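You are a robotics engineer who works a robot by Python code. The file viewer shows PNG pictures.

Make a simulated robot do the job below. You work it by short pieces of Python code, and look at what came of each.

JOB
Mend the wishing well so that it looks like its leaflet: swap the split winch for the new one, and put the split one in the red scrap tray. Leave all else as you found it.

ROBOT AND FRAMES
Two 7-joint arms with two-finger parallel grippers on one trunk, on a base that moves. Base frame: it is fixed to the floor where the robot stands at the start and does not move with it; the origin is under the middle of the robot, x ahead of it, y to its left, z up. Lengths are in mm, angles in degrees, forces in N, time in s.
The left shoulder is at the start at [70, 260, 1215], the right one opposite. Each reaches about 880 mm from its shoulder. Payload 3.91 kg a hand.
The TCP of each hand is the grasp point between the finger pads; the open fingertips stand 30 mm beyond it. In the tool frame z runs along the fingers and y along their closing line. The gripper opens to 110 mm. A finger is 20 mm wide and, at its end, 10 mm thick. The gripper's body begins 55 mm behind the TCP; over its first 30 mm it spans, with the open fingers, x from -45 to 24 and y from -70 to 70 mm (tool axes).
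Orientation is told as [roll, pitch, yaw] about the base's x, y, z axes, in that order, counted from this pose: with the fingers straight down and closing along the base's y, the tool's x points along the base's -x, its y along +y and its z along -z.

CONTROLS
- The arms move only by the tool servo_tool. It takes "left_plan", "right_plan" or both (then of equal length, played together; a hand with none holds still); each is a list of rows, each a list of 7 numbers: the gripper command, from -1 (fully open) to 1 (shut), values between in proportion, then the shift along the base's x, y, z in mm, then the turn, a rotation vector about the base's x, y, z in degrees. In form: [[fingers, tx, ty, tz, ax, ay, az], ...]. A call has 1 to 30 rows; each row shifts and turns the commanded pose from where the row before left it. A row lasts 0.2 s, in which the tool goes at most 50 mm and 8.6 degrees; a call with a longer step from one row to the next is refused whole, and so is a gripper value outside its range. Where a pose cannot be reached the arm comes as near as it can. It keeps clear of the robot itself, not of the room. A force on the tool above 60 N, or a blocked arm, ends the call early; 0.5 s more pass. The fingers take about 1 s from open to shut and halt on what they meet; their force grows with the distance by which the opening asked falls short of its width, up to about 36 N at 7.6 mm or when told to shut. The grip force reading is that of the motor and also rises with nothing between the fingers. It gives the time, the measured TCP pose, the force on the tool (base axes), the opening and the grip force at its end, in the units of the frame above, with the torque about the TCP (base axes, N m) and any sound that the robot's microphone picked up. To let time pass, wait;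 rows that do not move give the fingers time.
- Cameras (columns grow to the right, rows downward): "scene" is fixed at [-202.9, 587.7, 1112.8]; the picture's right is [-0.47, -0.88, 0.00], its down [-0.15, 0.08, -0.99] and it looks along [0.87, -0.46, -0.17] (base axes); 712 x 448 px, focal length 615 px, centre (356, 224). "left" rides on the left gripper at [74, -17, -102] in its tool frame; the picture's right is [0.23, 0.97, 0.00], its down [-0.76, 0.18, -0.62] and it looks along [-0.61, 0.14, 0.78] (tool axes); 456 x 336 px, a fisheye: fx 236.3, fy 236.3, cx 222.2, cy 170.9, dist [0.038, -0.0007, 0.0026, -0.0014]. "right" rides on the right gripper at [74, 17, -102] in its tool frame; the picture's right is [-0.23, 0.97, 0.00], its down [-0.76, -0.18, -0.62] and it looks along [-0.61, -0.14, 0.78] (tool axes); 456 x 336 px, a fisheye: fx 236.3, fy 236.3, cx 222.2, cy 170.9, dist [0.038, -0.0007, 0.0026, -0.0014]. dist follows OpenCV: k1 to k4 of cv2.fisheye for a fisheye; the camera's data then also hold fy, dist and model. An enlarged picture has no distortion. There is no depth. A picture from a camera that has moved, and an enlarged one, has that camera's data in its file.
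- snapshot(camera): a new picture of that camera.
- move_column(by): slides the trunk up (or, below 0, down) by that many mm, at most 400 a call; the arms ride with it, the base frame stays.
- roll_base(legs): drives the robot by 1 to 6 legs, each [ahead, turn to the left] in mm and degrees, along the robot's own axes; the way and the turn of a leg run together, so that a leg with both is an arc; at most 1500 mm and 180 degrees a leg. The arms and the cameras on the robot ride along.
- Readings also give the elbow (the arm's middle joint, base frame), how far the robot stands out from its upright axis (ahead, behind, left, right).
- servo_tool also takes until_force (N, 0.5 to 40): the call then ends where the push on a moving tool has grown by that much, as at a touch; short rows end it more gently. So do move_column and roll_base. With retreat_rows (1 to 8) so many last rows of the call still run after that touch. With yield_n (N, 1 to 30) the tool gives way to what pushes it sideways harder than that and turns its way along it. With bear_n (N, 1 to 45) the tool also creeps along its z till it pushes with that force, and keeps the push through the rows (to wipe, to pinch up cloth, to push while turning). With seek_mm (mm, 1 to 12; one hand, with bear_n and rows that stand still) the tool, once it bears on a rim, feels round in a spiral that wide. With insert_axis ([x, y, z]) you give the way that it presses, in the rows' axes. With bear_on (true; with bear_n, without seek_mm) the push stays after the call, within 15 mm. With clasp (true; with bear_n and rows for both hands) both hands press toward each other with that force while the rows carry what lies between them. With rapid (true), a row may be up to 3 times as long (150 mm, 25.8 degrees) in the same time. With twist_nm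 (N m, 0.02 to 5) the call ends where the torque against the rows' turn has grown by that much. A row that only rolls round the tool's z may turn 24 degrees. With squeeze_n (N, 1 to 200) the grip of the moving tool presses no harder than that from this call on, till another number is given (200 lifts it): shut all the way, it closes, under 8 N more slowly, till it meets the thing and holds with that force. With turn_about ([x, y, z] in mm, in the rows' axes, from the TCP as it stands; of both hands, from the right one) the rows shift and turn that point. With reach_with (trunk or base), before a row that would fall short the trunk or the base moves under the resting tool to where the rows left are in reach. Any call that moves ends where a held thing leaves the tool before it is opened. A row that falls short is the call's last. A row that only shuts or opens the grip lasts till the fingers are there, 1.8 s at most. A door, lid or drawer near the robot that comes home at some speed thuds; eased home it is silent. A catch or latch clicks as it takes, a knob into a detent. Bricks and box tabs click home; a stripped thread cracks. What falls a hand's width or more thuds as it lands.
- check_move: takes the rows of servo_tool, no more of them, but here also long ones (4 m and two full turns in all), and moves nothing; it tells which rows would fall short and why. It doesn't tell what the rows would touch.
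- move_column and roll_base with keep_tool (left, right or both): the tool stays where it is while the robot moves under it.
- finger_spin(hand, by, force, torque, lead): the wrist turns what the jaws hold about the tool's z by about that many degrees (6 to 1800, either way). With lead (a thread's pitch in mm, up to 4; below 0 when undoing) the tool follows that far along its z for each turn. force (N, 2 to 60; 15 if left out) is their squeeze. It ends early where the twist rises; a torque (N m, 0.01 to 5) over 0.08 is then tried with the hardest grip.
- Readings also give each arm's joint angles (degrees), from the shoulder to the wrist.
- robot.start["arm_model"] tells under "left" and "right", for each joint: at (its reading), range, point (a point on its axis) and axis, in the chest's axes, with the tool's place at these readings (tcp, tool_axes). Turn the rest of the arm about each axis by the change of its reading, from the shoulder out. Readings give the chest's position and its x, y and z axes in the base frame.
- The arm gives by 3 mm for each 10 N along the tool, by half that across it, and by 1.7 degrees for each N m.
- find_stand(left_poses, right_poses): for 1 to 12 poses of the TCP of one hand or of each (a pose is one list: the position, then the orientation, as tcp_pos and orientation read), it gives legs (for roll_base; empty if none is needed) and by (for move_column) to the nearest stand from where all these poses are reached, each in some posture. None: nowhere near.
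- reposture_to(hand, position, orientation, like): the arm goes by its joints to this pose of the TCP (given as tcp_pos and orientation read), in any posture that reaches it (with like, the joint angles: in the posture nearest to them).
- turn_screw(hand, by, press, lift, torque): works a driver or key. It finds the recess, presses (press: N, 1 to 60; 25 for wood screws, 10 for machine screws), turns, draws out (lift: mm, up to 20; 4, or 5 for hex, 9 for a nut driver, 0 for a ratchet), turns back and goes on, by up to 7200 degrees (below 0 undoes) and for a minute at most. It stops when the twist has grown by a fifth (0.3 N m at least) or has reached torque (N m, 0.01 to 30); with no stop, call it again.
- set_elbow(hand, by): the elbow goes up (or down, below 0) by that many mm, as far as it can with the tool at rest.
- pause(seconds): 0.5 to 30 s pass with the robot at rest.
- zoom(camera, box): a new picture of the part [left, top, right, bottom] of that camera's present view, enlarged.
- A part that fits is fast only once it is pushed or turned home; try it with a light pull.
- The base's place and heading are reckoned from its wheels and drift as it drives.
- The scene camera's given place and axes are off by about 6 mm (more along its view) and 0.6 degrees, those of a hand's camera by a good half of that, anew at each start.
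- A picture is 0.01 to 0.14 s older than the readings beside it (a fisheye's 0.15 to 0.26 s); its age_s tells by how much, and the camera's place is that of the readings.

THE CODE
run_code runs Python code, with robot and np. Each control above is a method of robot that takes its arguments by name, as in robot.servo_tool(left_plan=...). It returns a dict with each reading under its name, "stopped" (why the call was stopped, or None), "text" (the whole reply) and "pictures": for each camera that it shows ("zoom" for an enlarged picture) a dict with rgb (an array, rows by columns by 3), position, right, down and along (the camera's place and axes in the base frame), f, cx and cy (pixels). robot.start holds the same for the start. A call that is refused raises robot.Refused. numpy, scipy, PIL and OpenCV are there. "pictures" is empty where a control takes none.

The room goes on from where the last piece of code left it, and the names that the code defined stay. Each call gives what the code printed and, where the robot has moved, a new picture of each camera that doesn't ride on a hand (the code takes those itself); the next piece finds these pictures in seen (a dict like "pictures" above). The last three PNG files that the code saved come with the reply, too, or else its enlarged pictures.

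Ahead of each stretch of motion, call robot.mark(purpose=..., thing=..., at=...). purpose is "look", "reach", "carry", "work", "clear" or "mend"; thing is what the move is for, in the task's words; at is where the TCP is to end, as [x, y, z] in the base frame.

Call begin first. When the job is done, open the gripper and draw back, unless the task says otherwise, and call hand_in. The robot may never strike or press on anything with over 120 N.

Request:
begin()

```text
The code runs in /workdir/runs/start0.
time: 0.0
left_tcp_pos: [415.3, 478.2, 1089.0]
left_orientation: [0.0, 0.0, 0.0]
left_wrist_force: [0.4, -0.2, 0.4]
left_wrist_torque: [-0.02, 0.02, 0.01]
left_gripper_width: 109.8
left_grip_force: 0.0
left_joint angles: [-24.0, 126.3, 20.5, 115.4, -67.6, 25.8, 134.8]
left_elbow: [189.3, 558.9, 1417.0]
right_tcp_pos: [313.5, 50.7, 1096.6]
right_orientation: [0.0, 0.1, 0.1]
right_wrist_force: [0.1, -0.2, 0.3]
right_wrist_torque: [0.02, 0.01, -0.02]
right_gripper_width: 109.8
right_grip_force: 0.1
right_joint angles: [114.0, -8.9, -80.3, 117.2, -83.6, 23.5, -140.5]
right_elbow: [402.7, -168.5, 1368.3]
trunk travel left (down, up): [-725.0, 215.0]
robot x, y, heading: [-1.9, -0.7, -0.1]
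stands out: [488.0, 284.0, 643.0, 325.0]
chest position: [0.6, -1.1, 1214.5]
chest axes: [[1.0, 0.0, -0.0001], [0.0, 1.0, -0.0003], [0.0001, 0.0003, 1.0]]
at 0 s; pictures: scene
```

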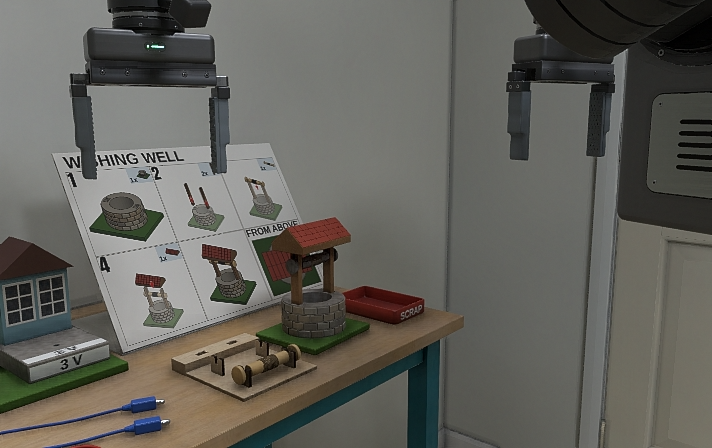

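```python
from PIL import Image
import os
def sv(p,name):
    Image.fromarray(p['rgb']).save(name)
r=robot.zoom(camera='scene',box=[50,135,330,360]); print(r['text']); sv(r['pictures']['zoom'],'a.png')
r=robot.zoom(camera='scene',box=[240,205,380,360]); sv(r['pictures']['zoom'],'b.png')
r=robot.zoom(camera='scene',box=[160,315,330,415]); sv(r['pictures']['zoom'],'c.png')
print(r['pictures']['zoom']['rgb'].shape)
print(robot.start.keys())
```

```text
1.99 times; it has an f, cx and cy of its own
(448, 712, 3)
dict_keys(['stopped', 'text', 'time', 'left_tcp_pos', 'left_orientation', 'left_wrist_force', 'left_wrist_torque', 'left_gripper_width', 'left_grip_force', 'left_joint angles', 'left_elbow', 'right_tcp_pos', 'right_orientation', 'right_wrist_force', 'right_wrist_torque', 'right_gripper_width', 'right_grip_force', 'right_joint angles', 'right_elbow', 'trunk travel left (down, up)', 'robot x, y, heading', 'stands out', 'chest position', 'chest axes', 'pictures', 'arm_model'])
at 0 s; pictures: a.png, b.png, c.png
```

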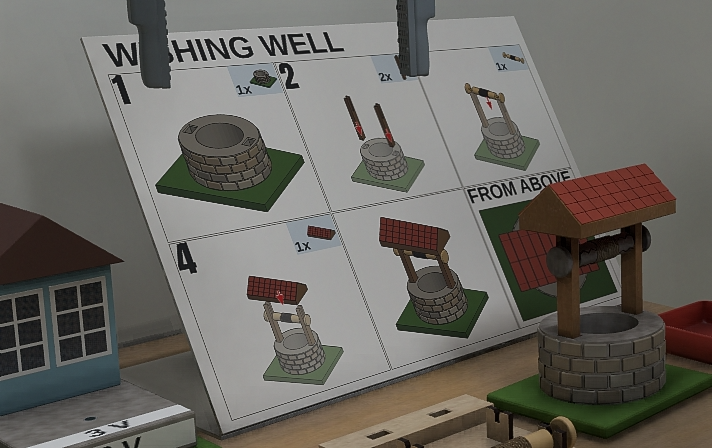

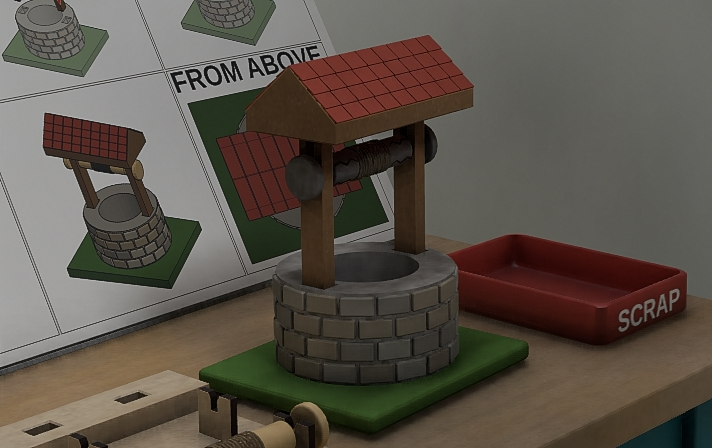

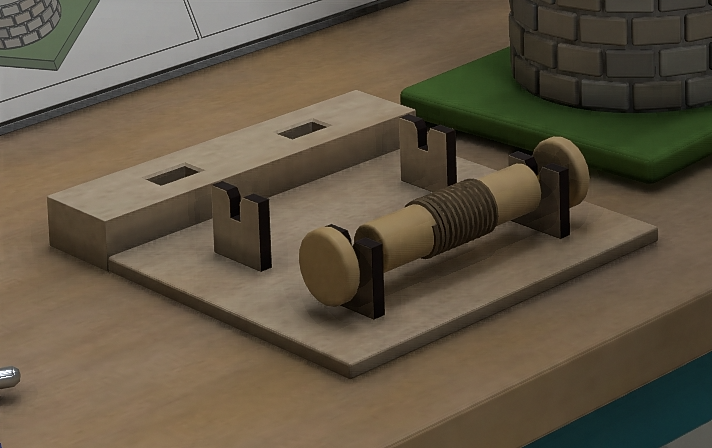

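```python
def zz(cam,box):
    return robot.zoom(camera=cam,box=box)['pictures']['zoom']
a=zz('scene',[165,140,290,235]); sv(a,'a.png')
a=zz('scene',[110,230,260,335]); sv(a,'b.png')
l=robot.snapshot(camera='left')['pictures']['left']; r=robot.snapshot(camera='right')['pictures']['right']
Image.fromarray(np.hstack([l['rgb'],r['rgb']])).resize((1824,672),Image.LANCZOS).save('c.png')
print({k:v for k,v in l.items() if k!='rgb'});print({k:v for k,v in r.items() if k!='rgb'})
print({k:v for k,v in a.items() if k!='rgb'})
print(robot.start['arm_model'])
```

```text
{'position': array([ 341.4,  460.4, 1191.2]), 'right': array([-2.282e-01,  9.736e-01, -5.000e-04]), 'down': array([0.7604, 0.1784, 0.6244]), 'along': array([ 0.6081,  0.1421, -0.781 ]), 'f': 236.3, 'cx': 222.2, 'cy': 170.9, 'fy': 236.3, 'dist': array([ 0.038 , -0.0007,  0.0026, -0.0014]), 'model': 'fisheye', 'age_s': 0.181}
{'position': array([ 239.2,   68.4, 1199.4]), 'right': array([ 0.2267,  0.9739, -0.0022]), 'down': array([ 0.7625, -0.1761,  0.6226]), 'along': array([ 0.606 , -0.1429, -0.7825]), 'f': 236.3, 'cx': 222.2, 'cy': 170.9, 'fy': 236.3, 'dist': array([ 0.038 , -0.0007,  0.0026, -0.0014]), 'model': 'fisheye', 'age_s': 0.199}
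{'position': array([-202.9,  587.7, 1112.8]), 'right': array([-0.4712, -0.882 ,  0.    ]), 'down': array([-0.1492,  0.0797, -0.9856]), 'along': array([ 0.8693, -0.4644, -0.1692]), 'f': 2625.9, 'cx': 1085.6, 'cy': -25.6, 'age_s': 0.036}
{'left': {'at': [-24.02, 126.31, 20.53, 115.41, -67.58, 25.82, 134.83], 'range': [[-66.0, 170.0], [-23.0, 147.0], [-147.0, 147.0], [2.0, 144.0], [-84.0, 84.0], [-115.0, 115.0], [-172.0, 172.0]], 'point': [[69.8, 187.5, 0.1], [69.8, 259.8, 0.1], [97.2, 351.3, 61.6], [191.1, 558.3, 201.1], [390.2, 454.3, 134.9], [414.0, 478.3, 65.1], [414.0, 478.3, 10.1]], 'axis': [[0.0, -1.0, -0.0003], [0.9134, 0.0001, -0.407], [-0.241, -0.8057, -0.541], [0.0133, 0.5547, -0.832], [-0.6341, -0.6387, -0.4359], [-0.7096, 0.7046, 0.0], [-0.0002, -0.0002, 1.0]], 'slides': [False, False, False, False, False, False, False], 'tcp': [414.1, 478.3, -124.9], 'tool_axes': [[-1.0, -0.0006, -0.0002], [-0.0006, 1.0, 0.0002], [0.0002, 0.0002, -1.0]]}, 'right': {'at': [113.98, -8.92, -80.28, 117.18, -83.65, 23.54, -140.54], 'range': [[-66.0, 170.0], [-23.0, 147.0], [-147.0, 147.0], [2.0, 144.0], [-84.0, 84.0], [-115.0, 115.0], [-172.0, 172.0]], 'point': [[69.8, -188.1, 0.0], [69.8, -260.5, 0.0], [172.3, -242.9, 45.6], [404.9, -171.7, 154.9], [288.2, 31.0, 143.8], [312.1, 50.7, 72.7], [312.1, 50.7, 17.7]], 'axis': [[0.0, -1.0, -0.0003], [0.4066, 0.0002, -0.9136], [0.9026, 0.1549, 0.4017], [-0.3768, -0.1671, 0.9111], [0.7078, 0.5825, 0.3996], [-0.6355, 0.7721, 0.0002], [0.0001, 0.0003, -1.0]], 'slides': [False, False, False, False, False, False, False], 'tcp': [312.1, 50.8, -117.3], 'tool_axes': [[-1.0, 0.0, -0.0001], [0.0, 1.0, 0.0003], [0.0001, 0.0003, -1.0]]}}
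at 0 s; pictures: a.png, b.png, c.png
```

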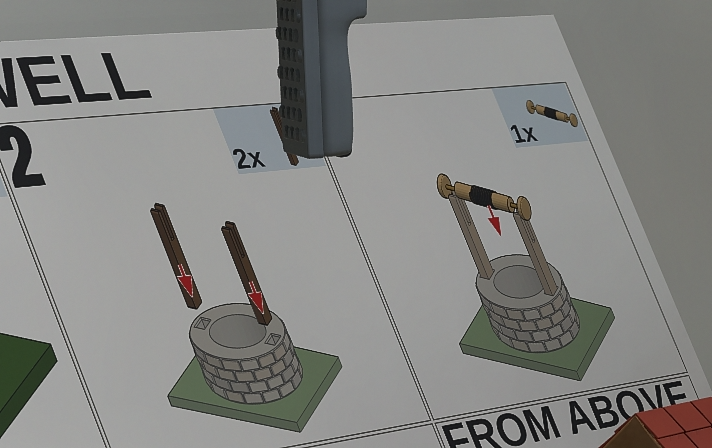

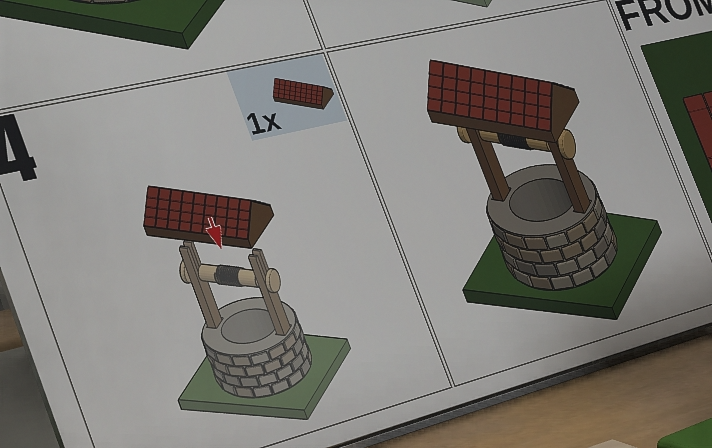

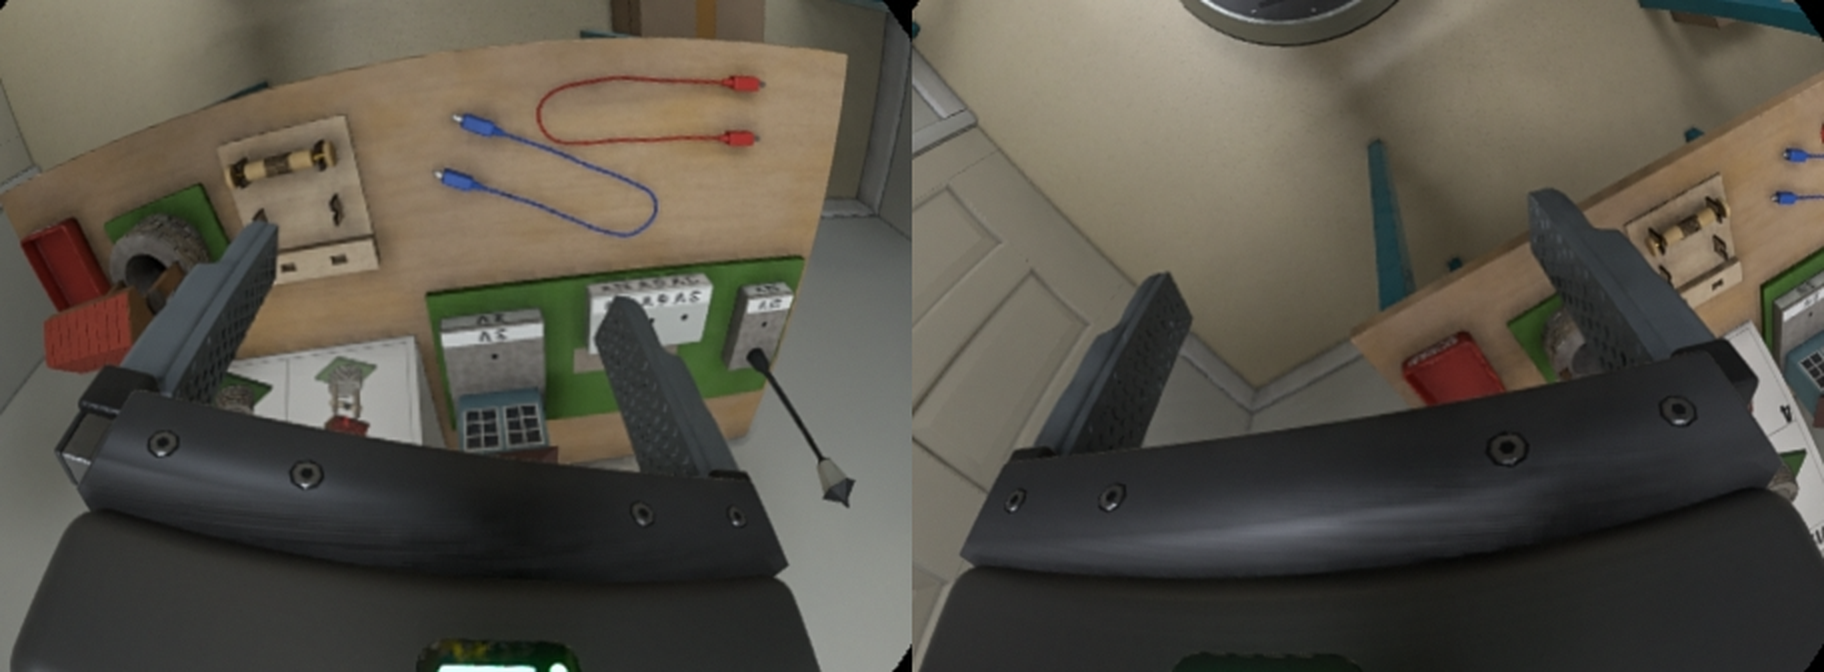

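```python
import cv2, pickle
from scipy.spatial.transform import Rotation as Rot
def ray(p,u,v):
    if p.get('model')=='fisheye':
        K=np.array([[p['f'],0,p['cx']],[0,p['fy'],p['cy']],[0,0,1.]])
        x,y=cv2.fisheye.undistortPoints(np.array([[[u,v]]],float),K,np.array(p['dist'],float))[0,0]
    else:
        x=(u-p['cx'])/p['f']; y=(v-p['cy'])/p.get('fy',p['f'])
    d=x*np.array(p['right'])+y*np.array(p['down'])+np.array(p['along'])
    return np.array(p['position'],float), d/np.linalg.norm(d)
def proj(p,X):
    d=np.array(X,float)-p['position']
    c=np.array([d@p['right'],d@p['down'],d@p['along']])
    if p.get('model')=='fisheye':
        r=np.hypot(c[0],c[1]); th=np.arctan2(r,c[2]); k=p['dist']
        td=th*(1+k[0]*th**2+k[1]*th**4+k[2]*th**6+k[3]*th**8)
        return np.array([p['cx']+p['f']*td*c[0]/r,p['cy']+p['fy']*td*c[1]/r])
    return np.array([p['cx']+p['f']*c[0]/c[2],p['cy']+p.get('fy',p['f'])*c[1]/c[2]])
def tri(*obs):
    A=np.zeros((3,3));b=np.zeros(3);R=[]
    for p,u,v in obs:
        o,d=ray(p,u,v);M=np.eye(3)-np.outer(d,d);A+=M;b+=M@o;R.append((o,M))
    X=np.linalg.solve(A,b)
    return X.round(1),[round(float(np.linalg.norm(M@(X-o))),1) for o,M in R]
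def onz(p,u,v,z):
    o,d=ray(p,u,v); return (o+d*(z-o[2])/d[2]).round(1)
L1=zz('left',[45,45,105,100]) if False else None
L_rack=zz('left',[95,50,205,150]); sv(L_rack,'a.png')
L_well=zz('left',[0,80,135,195]); sv(L_well,'b.png')
R_all=zz('right',[215,80,440,215]); sv(R_all,'c.png')
S_rack=zz('scene',[160,315,330,415]); S_well=zz('scene',[240,205,380,360])
for p in (L_rack,L_well,R_all): print(p['rgb'].shape,{k:v for k,v in p.items() if k!='rgb'})
```

```text
(456, 456, 3) {'position': array([ 341.4,  460.4, 1191.2]), 'right': array([-2.282e-01,  9.736e-01, -5.000e-04]), 'down': array([0.7604, 0.1784, 0.6244]), 'along': array([ 0.6081,  0.1421, -0.781 ]), 'f': 796.1, 'cx': 514.1, 'cy': 507.5, 'age_s': 0.181}
(456, 456, 3) {'position': array([ 341.4,  460.4, 1191.2]), 'right': array([-2.282e-01,  9.736e-01, -5.000e-04]), 'down': array([0.7604, 0.1784, 0.6244]), 'along': array([ 0.6081,  0.1421, -0.781 ]), 'f': 458.9, 'cx': 632.9, 'cy': 325.0, 'age_s': 0.181}
(456, 456, 3) {'position': array([ 239.2,   68.4, 1199.4]), 'right': array([ 0.2267,  0.9739, -0.0022]), 'down': array([ 0.7625, -0.1761,  0.6226]), 'along': array([ 0.606 , -0.1429, -0.7825]), 'f': 334.8, 'cx': 10.4, 'cy': 277.9, 'age_s': 0.199}
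at 0 s; pictures: a.png, b.png, c.png
```

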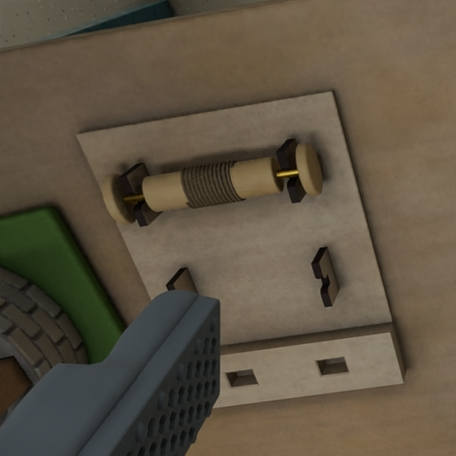

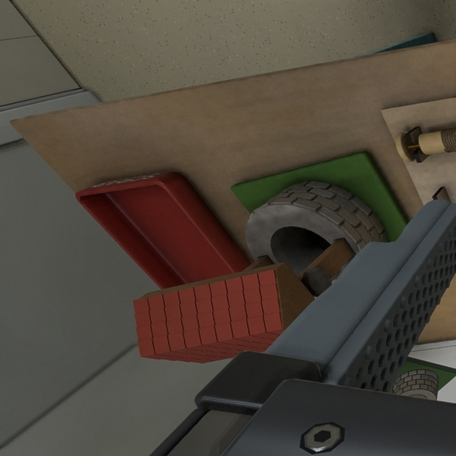

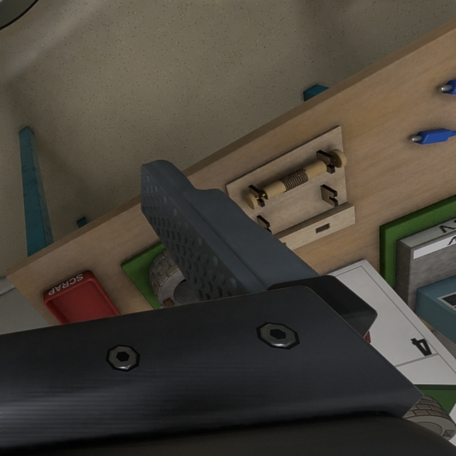

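```python
S0=robot.start['pictures']['scene']
print('rack c1',tri((S_rack,352,364),(L_rack,332,91),(R_all,341,126)))
print('rack c2',tri((S_rack,657,227),(L_rack,78,133),(R_all,226,185)))
print('table',tri((S0,464,317),(L_well,10,122),(R_all,7,273)))
print('green1',tri((S_well,372,418),(L_well,366,153)))
print('green2',tri((S_well,527,343),(L_well,231,187),(R_all,121,265)))
print('roof eave +y',tri((S_well,335,123),(L_well,275,265)))
print('roof eave -y',tri((S_well,473,88),(L_well,134,301)))
print('roof ridge +y',tri((S_well,293,66),(L_well,281,330)))
print('roof ridge -y',tri((S_well,429,35),(L_well,140,357)))
print('sock1',tri((S_rack,174,174),(L_rack,332,366),(R_all,322,228)))
print('sock2',tri((S_rack,302,129),(L_rack,242,377)))
print('winch coil',tri((S_rack,452,218),(L_rack,213,183),(R_all,295,179)))
print('disc +y',tri((S_rack,326,266),(L_rack,313,169)))
print('tray',tri((S_well,605,308),(L_well,178,172),(R_all,91,271)),tri((S_well,686,272),(L_well,77,193),(R_all,43,294)))
```

```text
rack c1 (array([424.5, 398.5, 805.8]), [4.1, 8.1, 6.8])
rack c2 (array([469.2, 288.3, 804.6]), [3.5, 7.1, 6.3])
table (array([551.2,  -9.5, 796. ]), [3.5, 7.1, 8.0])
green1 (array([513.5, 270.4, 807. ]), [3.9, 3.9])
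green2 (array([563. , 158.7, 809.1]), [3.1, 6.3, 6.9])
roof eave +y (array([539.8, 273.3, 942.2]), [1.8, 1.8])
roof eave -y (array([593.7, 172.8, 940.5]), [1.5, 1.5])
roof ridge +y (array([574.3, 280.4, 963.9]), [2.5, 2.5])
roof ridge -y (array([620. , 184.9, 965.2]), [1.5, 1.5])
sock1 (array([552.7, 412.5, 817.5]), [3.7, 7.7, 6.2])
sock2 (array([581.9, 363. , 811.9]), [3.0, 3.0])
winch coil (array([469.5, 353.7, 822.4]), [4.3, 8.4, 6.8])
disc +y (array([463.3, 392.6, 816.3]), [3.5, 3.5])
tray (array([557.7, 117. , 817.2]), [8.8, 9.1, 7.3]) (array([589. ,  40.6, 820.5]), [5.2, 8.4, 11.5])
at 0 s; pictures: none, as the robot has not moved
```

```python
S_top=zz('scene',[262,210,362,285]); sv(S_top,'a.png')
S_w=zz('scene',[222,335,312,395]); sv(S_w,'b.png')
S_base=zz('scene',[250,280,380,362]); sv(S_base,'c.png')
print(robot.find_stand(left_poses=[[585,232,940,0,0,-67],[585,232,1030,0,0,-67],[610,95,840,0,0,-67],[470,354,840,0,0,-67]],right_poses=[[585,232,950,0,0,113],[585,232,1030,0,0,113]]))
L0=l;R0=r
for uv in [(308,8),(382,9),(292,17),(423,28),(10,92)]: print(uv,onz(L0,*uv,0),onz(L0,*uv,300),onz(L0,*uv,800))
for uv in [(347,70),(338,74),(232,155),(390,6),(365,2)]: print(uv,onz(R0,*uv,0),onz(R0,*uv,800))
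```

```text
{'stopped': None, 'text': 'legs: [[0.0, 45.0], [212.1, 0.0], [0.0, -45.0]]\nby: 0.0', 'legs': [[0.0, 45.0], [212.1, 0.0], [0.0, -45.0]], 'by': 0.0, 'pictures': {}}
(308, 8) [217.8 846.9   0. ] [249.  749.5 300. ] [300.8 587.3 800. ]
(382, 9) [  51.5 1230.2    0. ] [ 124.5 1036.4  300. ] [246.2 713.2 800. ]
(292, 17) [287.4 785.8   0. ] [301.  703.9 300. ] [323.7 567.3 800. ]
(423, 28) [   9.1 1541.7    0. ] [  92.8 1269.4  300. ] [232.3 815.5 800. ]
(10, 92) [ 942.2 -827.9    0. ] [ 790.9 -503.5  300. ] [538.7  37.3 800. ]
(347, 70) [642.  663.1   0. ] [373.3 266.4 800. ]
(338, 74) [659.1 607.9   0. ] [379.  248.1 800. ]
(232, 155) [1059.6  -63.3    0. ] [512.4  24.5 800. ]
(390, 6) [300.4 943.8   0. ] [259.6 359.9 800. ]
(365, 2) [280.8 786.3   0. ] [253.1 307.5 800. ]
at 0 s; pictures: scene, a.png, b.png, c.png
```

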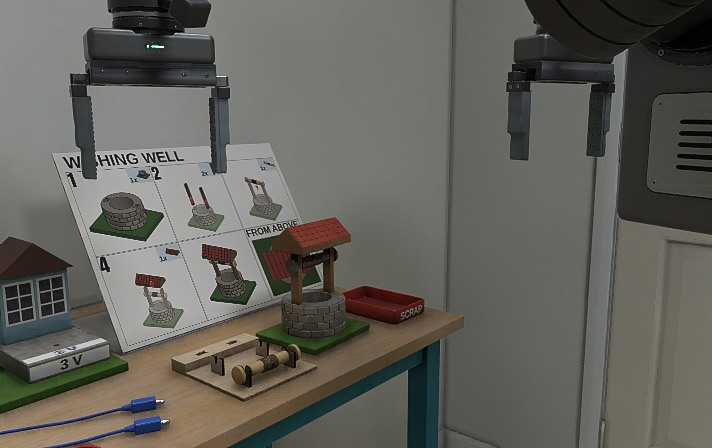

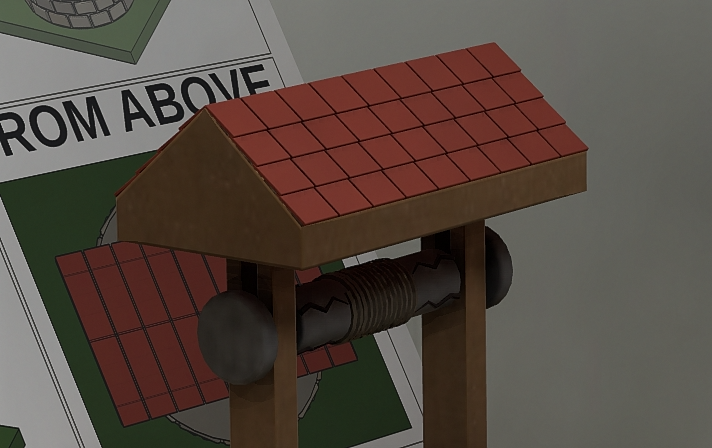

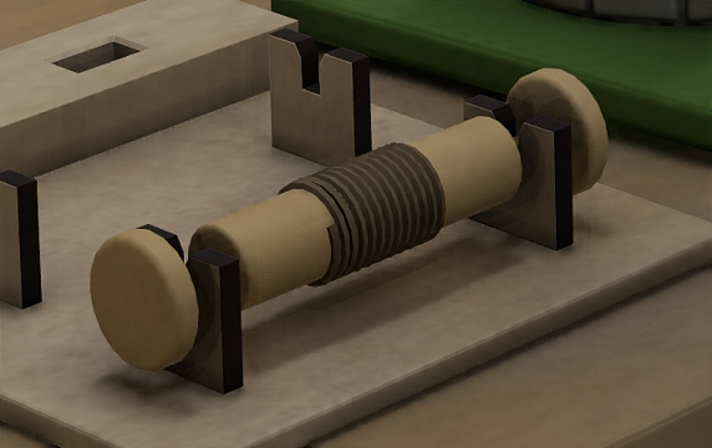

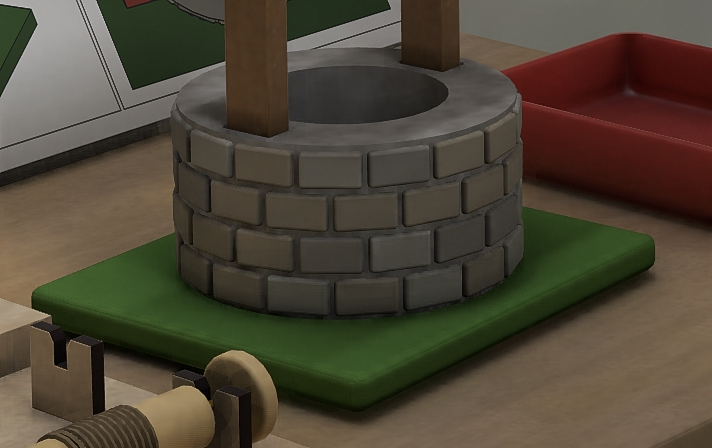

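```python
S_fl=zz('scene',[55,60,245,190]); sv(S_fl,'a.png')
S_fr=zz('scene',[490,70,630,170]); sv(S_fr,'b.png')
Lf1=zz('left',[95,95,175,175]); Lf2=zz('left',[280,135,360,215]); Rf1=zz('right',[85,120,165,200]); Rf2=zz('right',[290,80,370,160])
Image.fromarray(np.vstack([np.hstack([Lf1['rgb'],Lf2['rgb']]),np.hstack([Rf1['rgb'],Rf2['rgb']])])).save('c.png')
def Rtool(o):
    return Rot.from_euler('xyz',o,degrees=True).as_matrix()@np.diag([-1.,1,-1])
st=robot.start
for h,S in (('left',S_fl),('right',S_fr)):
    T=np.array(st[h+'_tcp_pos']);Rm=Rtool(st[h+'_orientation'])
    for y in (55,65,-55,-65):
        print(h,y,[proj(S,T+Rm@np.array([x,y,30])).round(0) for x in (10,-10)])
```

```text
left 55 [array([168., 407.]), array([160., 401.])]
left 65 [array([127., 408.]), array([120., 402.])]
left -55 [array([577., 390.]), array([559., 384.])]
left -65 [array([611., 388.]), array([592., 383.])]
right 55 [array([208., 409.]), array([151., 404.])]
right 65 [array([177., 410.]), array([120., 406.])]
right -55 [array([523., 395.]), array([463., 391.])]
right -65 [array([550., 394.]), array([489., 390.])]
at 0 s; pictures: a.png, b.png, c.png
```

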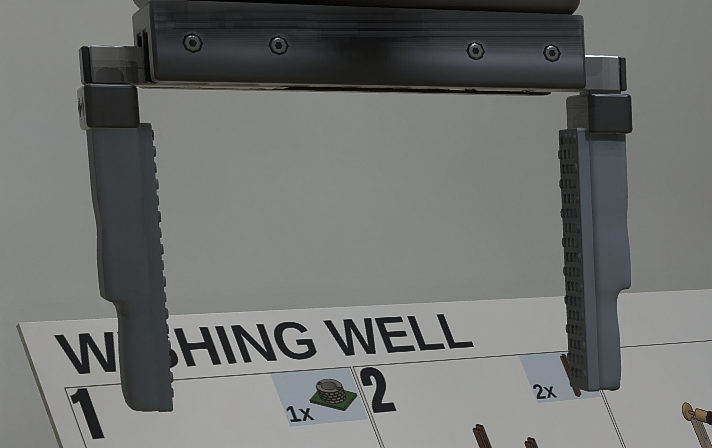

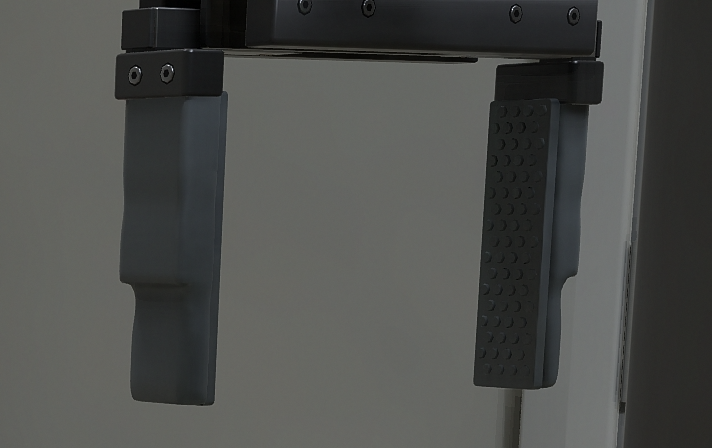

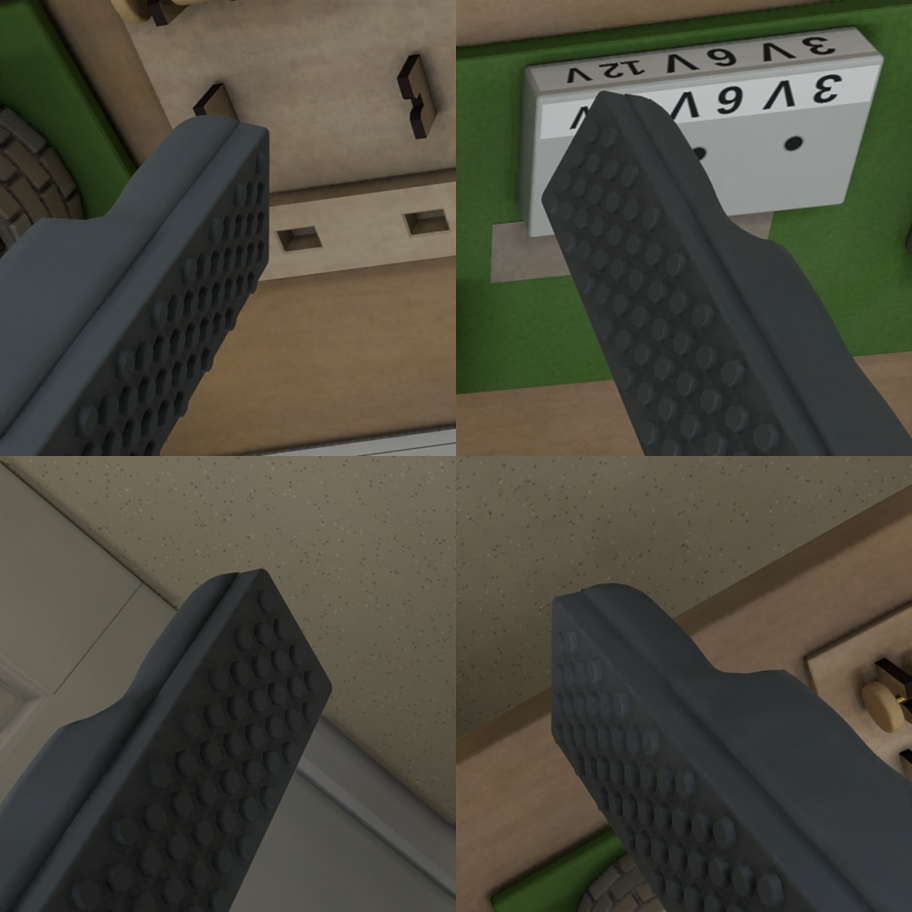

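```python
from scipy.optimize import least_squares
def adj(p,e):
    # e: 3 shift (cam axes, mm), 3 rot (cam axes, deg)
    q=dict(p); M=np.array([p['right'],p['down'],p['along']],float).T
    U,_,Vt=np.linalg.svd(M); M=U@Vt
    q['position']=np.array(p['position'],float)+M@e[:3]
    M2=M@Rot.from_rotvec(e[3:],degrees=True).as_matrix()
    q['right'],q['down'],q['along']=M2.T
    return q
def tag(c,*ps):
    for p in ps: p['cam']=c
tag('scene',S0,S_rack,S_well,S_top,S_w,S_base,S_fl,S_fr); tag('left',L_rack,L_well,Lf1,Lf2,L0); tag('right',R_all,Rf1,Rf2,R0)
def tp(h,v,r=None):
    r=r or robot.start
    return np.array(r[h+'_tcp_pos'])+Rtool(r[h+'_orientation'])@np.array(v,float)
Y=55.5
known=[(Lf1,269,128,tp('left',[10,-Y,30])),(Lf1,269,260,tp('left',[-10,-Y,30])),(Lf2,143,91,tp('left',[10,Y,30])),(Lf2,85,199,tp('left',[-10,Y,30])),
(Rf1,264,112,tp('right',[10,-Y,30])),(Rf1,333,231,tp('right',[-10,-Y,30])),(Rf2,96,142,tp('right',[10,Y,30])),(Rf2,96,279,tp('right',[-10,Y,30])),
(S_fl,172,411,tp('left',[10,Y,30])),(S_fl,583,392,tp('left',[10,-Y,30])),(S_fr,214,405,tp('right',[10,Y,30])),(S_fr,534,388,tp('right',[10,-Y,30])),(S_fr,474,385,tp('right',[-10,-Y,30]))]
pts={'rack1':[(S_rack,352,364),(L_rack,332,91),(R_all,341,126)],
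'rack2':[(S_rack,657,227),(L_rack,78,133),(R_all,226,185)],
'table':[(S0,464,317),(L_well,10,122),(R_all,7,273)],
'green1':[(S_base,356,385),(L_well,366,154)],
'green2':[(S_base,655,236),(L_well,231,187),(R_all,121,265)],
'eaveL':[(S_top,302,226),(L_well,275,266)],
'eaveR':[(S_top,588,151),(L_well,134,301)],
'ridgeL':[(S_top,207,105),(L_well,281,330)],
'ridgeR':[(S_top,496,42),(L_well,140,357)],
'sock1':[(S_rack,174,174),(L_rack,332,366),(R_all,322,228)],
'sock2':[(S_rack,302,129),(L_rack,242,377)],
'blk':[(S_rack,47,196),(L_rack,403,383),(R_all,354,223)],
'coil':[(S_w,363,215),(L_rack,213,184),(R_all,295,179)],
'discL':[(S_w,134,301),(L_rack,314,169)],
}
for p,u,v,X in known: print(p['cam'],(proj(p,X)-[u,v]).round(1))
cams=['scene','left','right']
def BA(known,pts,verbose=True):
    names=list(pts); X0=np.array([tri(*pts[n])[0] for n in names])
    def res(x):
        E={c:x[6*i:6*i+6] for i,c in enumerate(cams)}; P=x[18:].reshape(-1,3); out=[]
        for c in cams:
            s=(4,.4) if c=='scene' else (2.2,.22)
            out+=list(E[c][:3]/s[0])+list(E[c][3:]/s[1])
        for p,u,v,X in known:
            q=adj(p,E[p['cam']]); d=np.linalg.norm(X-q['position'])
            out+=list((proj(q,X)-[u,v])*d/p['f']/0.5)
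        for n,X in zip(names,P):
            for p,u,v in pts[n]:
                q=adj(p,E[p['cam']]); out+=list((proj(q,X)-[u,v])/1.5)
        return np.array(out)
    s=least_squares(res,np.r_[np.zeros(18),X0.ravel()],loss='soft_l1')
    E={c:s.x[6*i:6*i+6] for i,c in enumerate(cams)}
    P=dict(zip(names,s.x[18:].reshape(-1,3)))
    if verbose:
        for c in cams: print(c,E[c].round(2))
        for n in names: print(n,P[n].round(1),[ (proj(adj(p,E[p['cam']]),P[n])-[u,v]).round(1).tolist() for p,u,v in pts[n]])
        for p,u,v,X in known: print(p['cam'],(proj(adj(p,E[p['cam']]),X)-[u,v]).round(1))
    return E,P
E,P=BA(known,pts)
```

```text
left [ -5.7 -39.8]
left [ -5.8 -30.6]
left [ -4.9 -38.4]
left [ -8.6 -32. ]
right [56.4 24.6]
right [48.1 19. ]
right [-14.   44.9]
right [-14.   34.4]
scene [-6.5 -4.1]
scene [-4.  -2.4]
scene [-7.6  4.1]
scene [-9.4  7.3]
scene [-10.    6.3]
scene [-0.97 -1.97  0.69 -0.18 -0.1   0.25]
left [-0.43 -3.59  0.08  0.43 -0.12 -0.12]
right [ 2.23  0.8  11.66 -0.56  0.17  0.16]
rack1 [427.4 396.7 804.1] [[-0.7, 0.0], [-1.2, -0.2], [-0.2, -0.5]]
rack2 [470.8 287.3 804.5] [[-0.1, 0.4], [-0.8, 0.4], [1.1, -0.6]]
table [550.5  -6.9 799. ] [[0.1, -0.7], [0.5, -0.9], [-0.3, 1.9]]
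green1 [507.5 273.3 809.5] [[-0.3, 0.1], [-1.0, -0.2]]
green2 [562.3 159.3 811.5] [[0.0, 0.3], [-0.7, 0.1], [1.5, 0.9]]
eaveL [532.5 276.9 944.1] [[0.2, -0.1], [0.4, 0.1]]
eaveR [583.8 178.9 943. ] [[0.1, -0.1], [0.2, -0.0]]
ridgeL [563.3 286.5 967.3] [[0.1, -0.0], [0.2, 0.0]]
ridgeR [609.  191.4 967.5] [[-0.0, 0.0], [-0.0, 0.0]]
sock1 [555.6 411.1 815.5] [[0.4, 0.1], [0.5, 0.4], [0.4, 0.1]]
sock2 [572.7 365.6 816.1] [[0.5, -0.1], [0.8, 0.2]]
blk [557.3 448.9 815.2] [[0.6, 0.2], [0.7, 0.5], [0.4, 0.2]]
coil [473.5 351.1 819. ] [[-0.3, -0.2], [0.1, -1.1], [-3.3, 0.8]]
discL [456.9 394.5 819.7] [[-0.2, 0.0], [-0.6, -0.2]]
left [ 1.7 -2.3]
left [0.7 4. ]
left [ 1.  -2.8]
left [-3.   1.6]
right [ 0.1 -4.2]
right [1.5 0.4]
right [ 0.1 -0.7]
right [-1.5  3. ]
scene [-0.6  0.3]
scene [ 1.7 -0.5]
scene [ 1.2 -0.6]
scene [-0.2  0.5]
scene [-1.1 -0.4]
at 0 s; pictures: none, as the robot has not moved
```

```python
def emu(a,t,hand,way):
    th=np.radians(t); bx,by=(a/th*np.sin(th),a/th*(1-np.cos(th))) if t else (a,0)
    c,s=np.cos(th),np.sin(th); cur=np.array(robot.start[hand+'_tcp_pos']); yaw=0; rows=[]
    for x,y,z,w in way:
        q=np.array([c*(x-bx)+s*(y-by),-s*(x-bx)+c*(y-by),z]); rows.append([-1,*(q-cur),0,0,w-t-yaw]); cur=q;yaw=w-t
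    return robot.check_move(**{hand+'_plan':rows})['text']
for a,t in [(100,12),(110,20),(120,0)]:
    print('---',a,t)
    for w in (-64,116):
        print('R',w,emu(a,t,'right',[(584,238,1040,w),(584,238,940,w),(584,238,1020,w),(520,-80,1060,w)]))
    print('L',emu(a,t,'left',[(584,238,1020,-64),(584,238,925,-64),(584,238,1010,-64),(630,95,1000,-64),(630,95,840,-64),(630,95,1020,-64),(473,351,1000,-68),(473,351,838,-68),(473,351,1000,-68),(584,238,1000,-64)]))
```

```text
--- 100 12
R -64 every row is in reach
R 116 right hand would fall short: row 1, 2, 3, 4 (row 1: the arm would meet the robot's body; short by 161.0 mm and 74.0 degrees; another posture of the arm reaches the last pose; with reach_with the robot looks for a place from which the rows are in reach)
L left hand would fall short: row 1, 2, 3, 4, 5, 6, 7, 8, 9, 10 (row 1: joint 1, 2 at its end (1 is at the shoulder); short by 116.0 mm and 23.0 degrees; another posture of the arm reaches the last pose; with reach_with the robot looks for a place from which the rows are in reach)
--- 110 20
R -64 every row is in reach
R 116 right hand would fall short: row 1, 2, 3, 4 (row 1: the arm would meet the robot's body; short by 148.0 mm and 65.0 degrees; another posture of the arm reaches the last pose; with reach_with the robot looks for a place from which the rows are in reach)
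L left hand would fall short: row 1, 2, 3, 4, 5, 6, 7, 8, 9, 10 (row 1: joint 1, 2 at its end (1 is at the shoulder); short by 191.0 mm and 36.0 degrees; another posture of the arm reaches the last pose; with reach_with the robot looks for a place from which the rows are in reach)
--- 120 0
R -64 right hand would fall short: row 1, 2, 3, 4 (row 1: the arm would meet the robot's body; short by 111.0 mm and 29.0 degrees; another posture of the arm reaches the last pose; with reach_with the robot looks for a place from which the rows are in reach)
R 116 right hand would fall short: row 1, 2, 3, 4 (row 1: the arm would meet the robot's body; short by 183.0 mm and 86.0 degrees; another posture of the arm reaches the last pose; with reach_with the robot looks for a place from which the rows are in reach)
L left hand would fall short: row 2, 3, 4, 5, 6, 7 (row 2: joint 1, 2 at its end (1 is at the shoulder); short by 57.0 mm and 0.0 degrees; another posture of the arm reaches the last pose; with reach_with the robot looks for a place from which the rows are in reach)
at 0 s; pictures: scene
```

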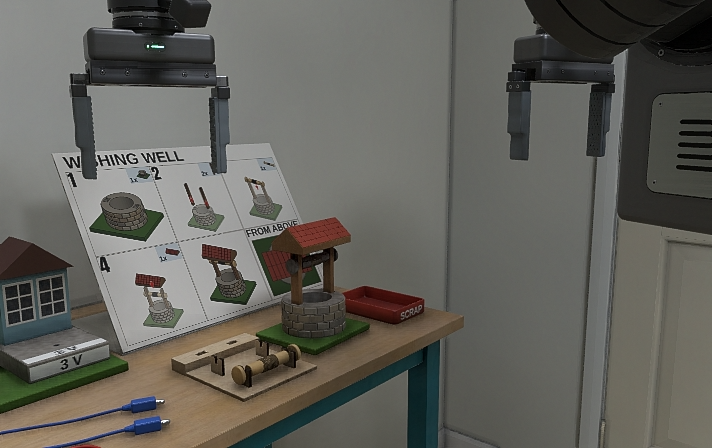

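```python
WL=[(584,238,1020,-64),(584,238,925,-64),(584,238,1010,-64),(630,95,1000,-64),(630,95,840,-64),(630,95,1020,-64),(473,351,1000,-68),(473,351,838,-68),(473,351,1000,-68),(584,238,1000,-64)]
WR=[(584,238,1040,-64),(584,238,940,-64),(584,238,1020,-64)]
for a,t in [(0,0),(60,8),(80,12),(100,8),(140,12),(130,16)]:
    print('---',a,t)
    print('L all ',emu(a,t,'left',WL)[:150])
    print('L roof',emu(a,t,'left',WR)[:150])
    print('R all ',emu(a,t,'right',WL)[:150])
    print('R roof',emu(a,t,'right',WR)[:150])
Sc=adj(S0,E['scene']);Lc=adj(L0,E['left'])
print('leaflet bottom left',tri((Sc,123,353),(Lc,207,168)))
print('bottom right',onz(Sc,310,290,802))
```

```text
--- 0 0
L all  left hand would fall short: row 1, 2, 3, 4, 5, 6, 7, 8, 10 (row 1: joint 1, 2 at its end (1 is at the shoulder); short by 54.0 mm and 11.0 degrees; an
L roof left hand would fall short: row 1, 2, 3 (row 1: joint 1, 2 at its end (1 is at the shoulder); short by 51.0 mm and 11.0 degrees; another posture of th
R all  right hand would fall short: row 1, 2, 3, 4, 5, 6, 7, 8, 9, 10 (row 1: the arm would meet the robot's body; short by 166.0 mm and 32.0 degrees; no cle
R roof right hand would fall short: row 1, 2, 3 (row 1: the arm would meet the robot's body; short by 164.0 mm and 32.0 degrees; no clear posture reaches the
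--- 60 8
L all  left hand would fall short: row 1, 2, 3, 4, 5, 6, 7, 8, 9, 10 (row 1: joint 1, 2 at its end (1 is at the shoulder); short by 97.0 mm and 20.0 degrees;
L roof left hand would fall short: row 1, 2, 3 (row 1: joint 1, 2, 5 at its end (1 is at the shoulder); short by 95.0 mm and 19.0 degrees; another posture of
R all  right hand would fall short: row 1, 2, 3, 4, 7, 8, 9, 10 (row 1: joint 2, 5 at its end (1 is at the shoulder); short by 59.0 mm and 15.0 degrees; no c
R roof right hand would fall short: row 1, 2, 3 (row 1: joint 2 at its end (1 is at the shoulder); short by 60.0 mm and 16.0 degrees; no clear posture reache
--- 80 12
L all  left hand would fall short: row 1, 2, 3, 4, 5, 6, 7, 8, 9, 10 (row 1: joint 1, 2 at its end (1 is at the shoulder); short by 126.0 mm and 25.0 degrees
L roof left hand would fall short: row 1, 2, 3 (row 1: joint 1, 2, 5 at its end (1 is at the shoulder); short by 124.0 mm and 25.0 degrees; another posture o
R all  right hand would fall short: row 1, 2, 3, 7, 8, 9, 10 (row 1: joint 2 at its end (1 is at the shoulder); short by 8.0 mm and 2.0 degrees; no clear pos
R roof right hand would fall short: row 1, 2, 3 (row 1: joint 2, 5 at its end (1 is at the shoulder); short by 10.0 mm and 3.0 degrees; no clear posture reac
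--- 100 8
L all  left hand would fall short: row 1, 2, 3, 4, 5, 6, 7, 8, 9, 10 (row 1: joint 1, 2 at its end (1 is at the shoulder); short by 77.0 mm and 16.0 degrees;
L roof left hand would fall short: row 1, 2, 3 (row 1: joint 1, 2 at its end (1 is at the shoulder); short by 74.0 mm and 16.0 degrees; another posture of th
R all  right hand would fall short: row 1, 2, 3, 7, 8, 9, 10 (row 1: joint 2, 5 at its end (1 is at the shoulder); short by 37.0 mm and 11.0 degrees; no clea
R roof right hand would fall short: row 1, 2, 3 (row 1: joint 2, 5 at its end (1 is at the shoulder); short by 37.0 mm and 11.0 degrees; no clear posture rea
--- 140 12
L all  left hand would fall short: row 1, 2, 3, 4, 5, 6, 7, 8, 9, 10 (row 1: joint 1, 2 at its end (1 is at the shoulder); short by 98.0 mm and 20.0 degrees;
L roof left hand would fall short: row 1, 2, 3 (row 1: joint 1, 2 at its end (1 is at the shoulder); short by 95.0 mm and 20.0 degrees; another posture of th
R all  right hand would fall short: row 7, 8, 9, 10 (row 7: joint 2, 5 at its end (1 is at the shoulder); short by 111.0 mm and 1.0 degrees; another posture 
R roof every row is in reach
--- 130 16
L all  left hand would fall short: row 1, 2, 3, 4, 5, 6, 7, 8, 9, 10 (row 1: joint 1, 2 at its end (1 is at the shoulder); short by 142.0 mm and 28.0 degrees
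L roof left hand would fall short: row 1, 2, 3 (row 1: joint 1, 2, 5 at its end (1 is at the shoulder); short by 139.0 mm and 27.0 degrees; another posture o
R all  right hand would fall short: row 7, 8, 9, 10 (row 7: joint 2, 5 at its end (1 is at the shoulder); short by 76.0 mm and 1.0 degrees; another posture o
R roof every row is in reach
leaflet bottom left (array([634.1, 496.1, 804.3]), [1.0, 1.0])
bottom right [799.2 151.6 802. ]
at 0 s; pictures: scene
```

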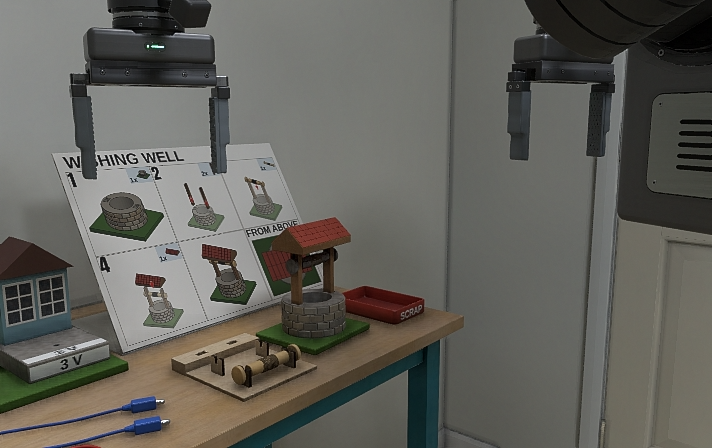

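```python
AM=robot.start['arm_model']
def fk(h,q,full=False):
    m=AM[h]; Rm=np.eye(3); t=np.zeros(3); pts_=[]
    for i in range(7):
        a=np.array(m['axis'][i]);a=a/np.linalg.norm(a); p=np.array(m['point'][i])
        pts_.append(Rm@p+t)
        Ri=Rot.from_rotvec(a*np.radians(q[i]-m['at'][i])).as_matrix()
        t=Rm@(p-Ri@p)+t; Rm=Rm@Ri
    X=Rm@np.array(m['tcp'])+t; A=Rm@np.array(m['tool_axes']).T
    return (X,A,pts_) if full else (X,A)
def ik(h,X,A,q0,w=0.002):
    rg=np.array(AM[h]['range'])
    def r(q):
        x,a=fk(h,q); return np.r_[x-X,Rot.from_matrix(a@A.T).as_rotvec()*300,w*(q-q0)]
    s=least_squares(r,np.clip(q0,rg[:,0]+1,rg[:,1]-1),bounds=(rg[:,0],rg[:,1]),max_nfev=60)
    return s.x,np.linalg.norm(s.fun[:6])
def rel(a,t,x,y,z,w,dz=0):
    th=np.radians(t); bx,by=(a/th*np.sin(th),a/th*(1-np.cos(th))) if t else (a,0)
    c,s=np.cos(th),np.sin(th)
    return np.array([c*(x-bx)+s*(y-by),-s*(x-bx)+c*(y-by),z-1214.5-dz]),Rtool([0,0,w-t])
rng=np.random.default_rng(0)
def sols(h,X,A,n=25):
    rg=np.array(AM[h]['range']); out=[]
    for i in range(n):
        q,e=ik(h,X,A,rng.uniform(rg[:,0],rg[:,1]))
        if e<1: out.append((q,min((q-rg[:,0]).min(),(rg[:,1]-q).min()),fk(h,q,True)[2][3]))
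    return sorted(out,key=lambda o:o[2][2])
import time;t0=time.time()
for q,m,el in sols('left',*rel(110,16,586,239,1040,-64)): print(q.round(0),round(m),el.round(0))
print(time.time()-t0)
```

```text
[107.  11. -98.  94. -84.  16.  92.] 0 [432. 304. 105.]
[ 109.   11. -101.   95.  -81.   18.   93.] 3 [429. 303. 115.]
[ 130.    0. -140.  101.  -36.   32.  108.] 7 [375. 241. 226.]
2.7034361362457275
at 0 s; pictures: none, as the robot has not moved
```

```python
def best(h,X,A,q0=None):
    rg=np.array(AM[h]['range']); 
    q0=np.array([105,15,-95,90,-60,20,90 if h=='left' else -60.]) if q0 is None else q0
    def r(q):
        x,a=fk(h,q); m=np.minimum(q-rg[:,0],rg[:,1]-q)
        return np.r_[x-X,Rot.from_matrix(a@A.T).as_rotvec()*300,0.3*np.exp(-m/10)]
    s=least_squares(r,q0,bounds=(rg[:,0],rg[:,1]),max_nfev=150); q=s.x
    return q,np.linalg.norm(s.fun[:6]),min((q-rg[:,0]).min(),(rg[:,1]-q).min())
W={'hi':(586,239,1030,-64),'well':(586,239,930,-64),'tray':(630,95,840,-64),'trayhi':(630,95,980,-64),'rack':(473,351,838,-68),'rackhi':(473,351,980,-68)}
for a,t,dz in [(110,16,0),(110,16,100),(120,24,0),(120,24,100),(150,26,100)]:
    print('---',a,t,dz)
    for h in ('left','right'):
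        o=[]
        for n,w in W.items():
            q,e,m=best(h,*rel(a,t,*w,dz)); o.append(f"{n}:{m:.0f}"+('' if e<1 else f'(X{e:.0f})'))
        print(h,' '.join(o))
```

```text
--- 110 16 0
left hi:25 well:25 tray:8 trayhi:9 rack:24 rackhi:20
right hi:7 well:6 tray:25 trayhi:25 rack:0(X58) rackhi:0(X55)
--- 110 16 100
left hi:25 well:25 tray:4 trayhi:8 rack:26 rackhi:23
right hi:6 well:5 tray:25 trayhi:25 rack:0(X62) rackhi:0(X57)
--- 120 24 0
left hi:20 well:19 tray:0(X14) trayhi:0(X8) rack:25 rackhi:25
right hi:18 well:18 tray:25 trayhi:25 rack:0(X10) rackhi:0(X6)
--- 120 24 100
left hi:19 well:18 tray:0(X20) trayhi:0(X11) rack:26 rackhi:25
right hi:18 well:17 tray:26 trayhi:25 rack:0(X18) rackhi:0(X8)
--- 150 26 100
left hi:18 well:17 tray:0(X21) trayhi:0(X12) rack:26 rackhi:25
right hi:20 well:20 tray:26 trayhi:24 rack:0(X4) rackhi:0
at 0 s; pictures: none, as the robot has not moved
```

```python
S_tr=zz('scene',[335,275,435,335]); tag('scene',S_tr); sv(S_tr,'a.png')
R_tr=zz('right',[235,155,305,215]); tag('right',R_tr); 
L_tr=zz('left',[2,100,62,165]); tag('left',L_tr)
Image.fromarray(np.hstack([L_tr['rgb'],R_tr['rgb']])).save('b.png')
A=lambda p: adj(p,E[p['cam']])
print(onz(A(S_w),134,301,819.5),onz(A(S_w),565,130,819.5))
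```

```text
[457.4 394.4 819.5] [490.5 308.6 819.5]
at 0 s; pictures: a.png, b.png
```

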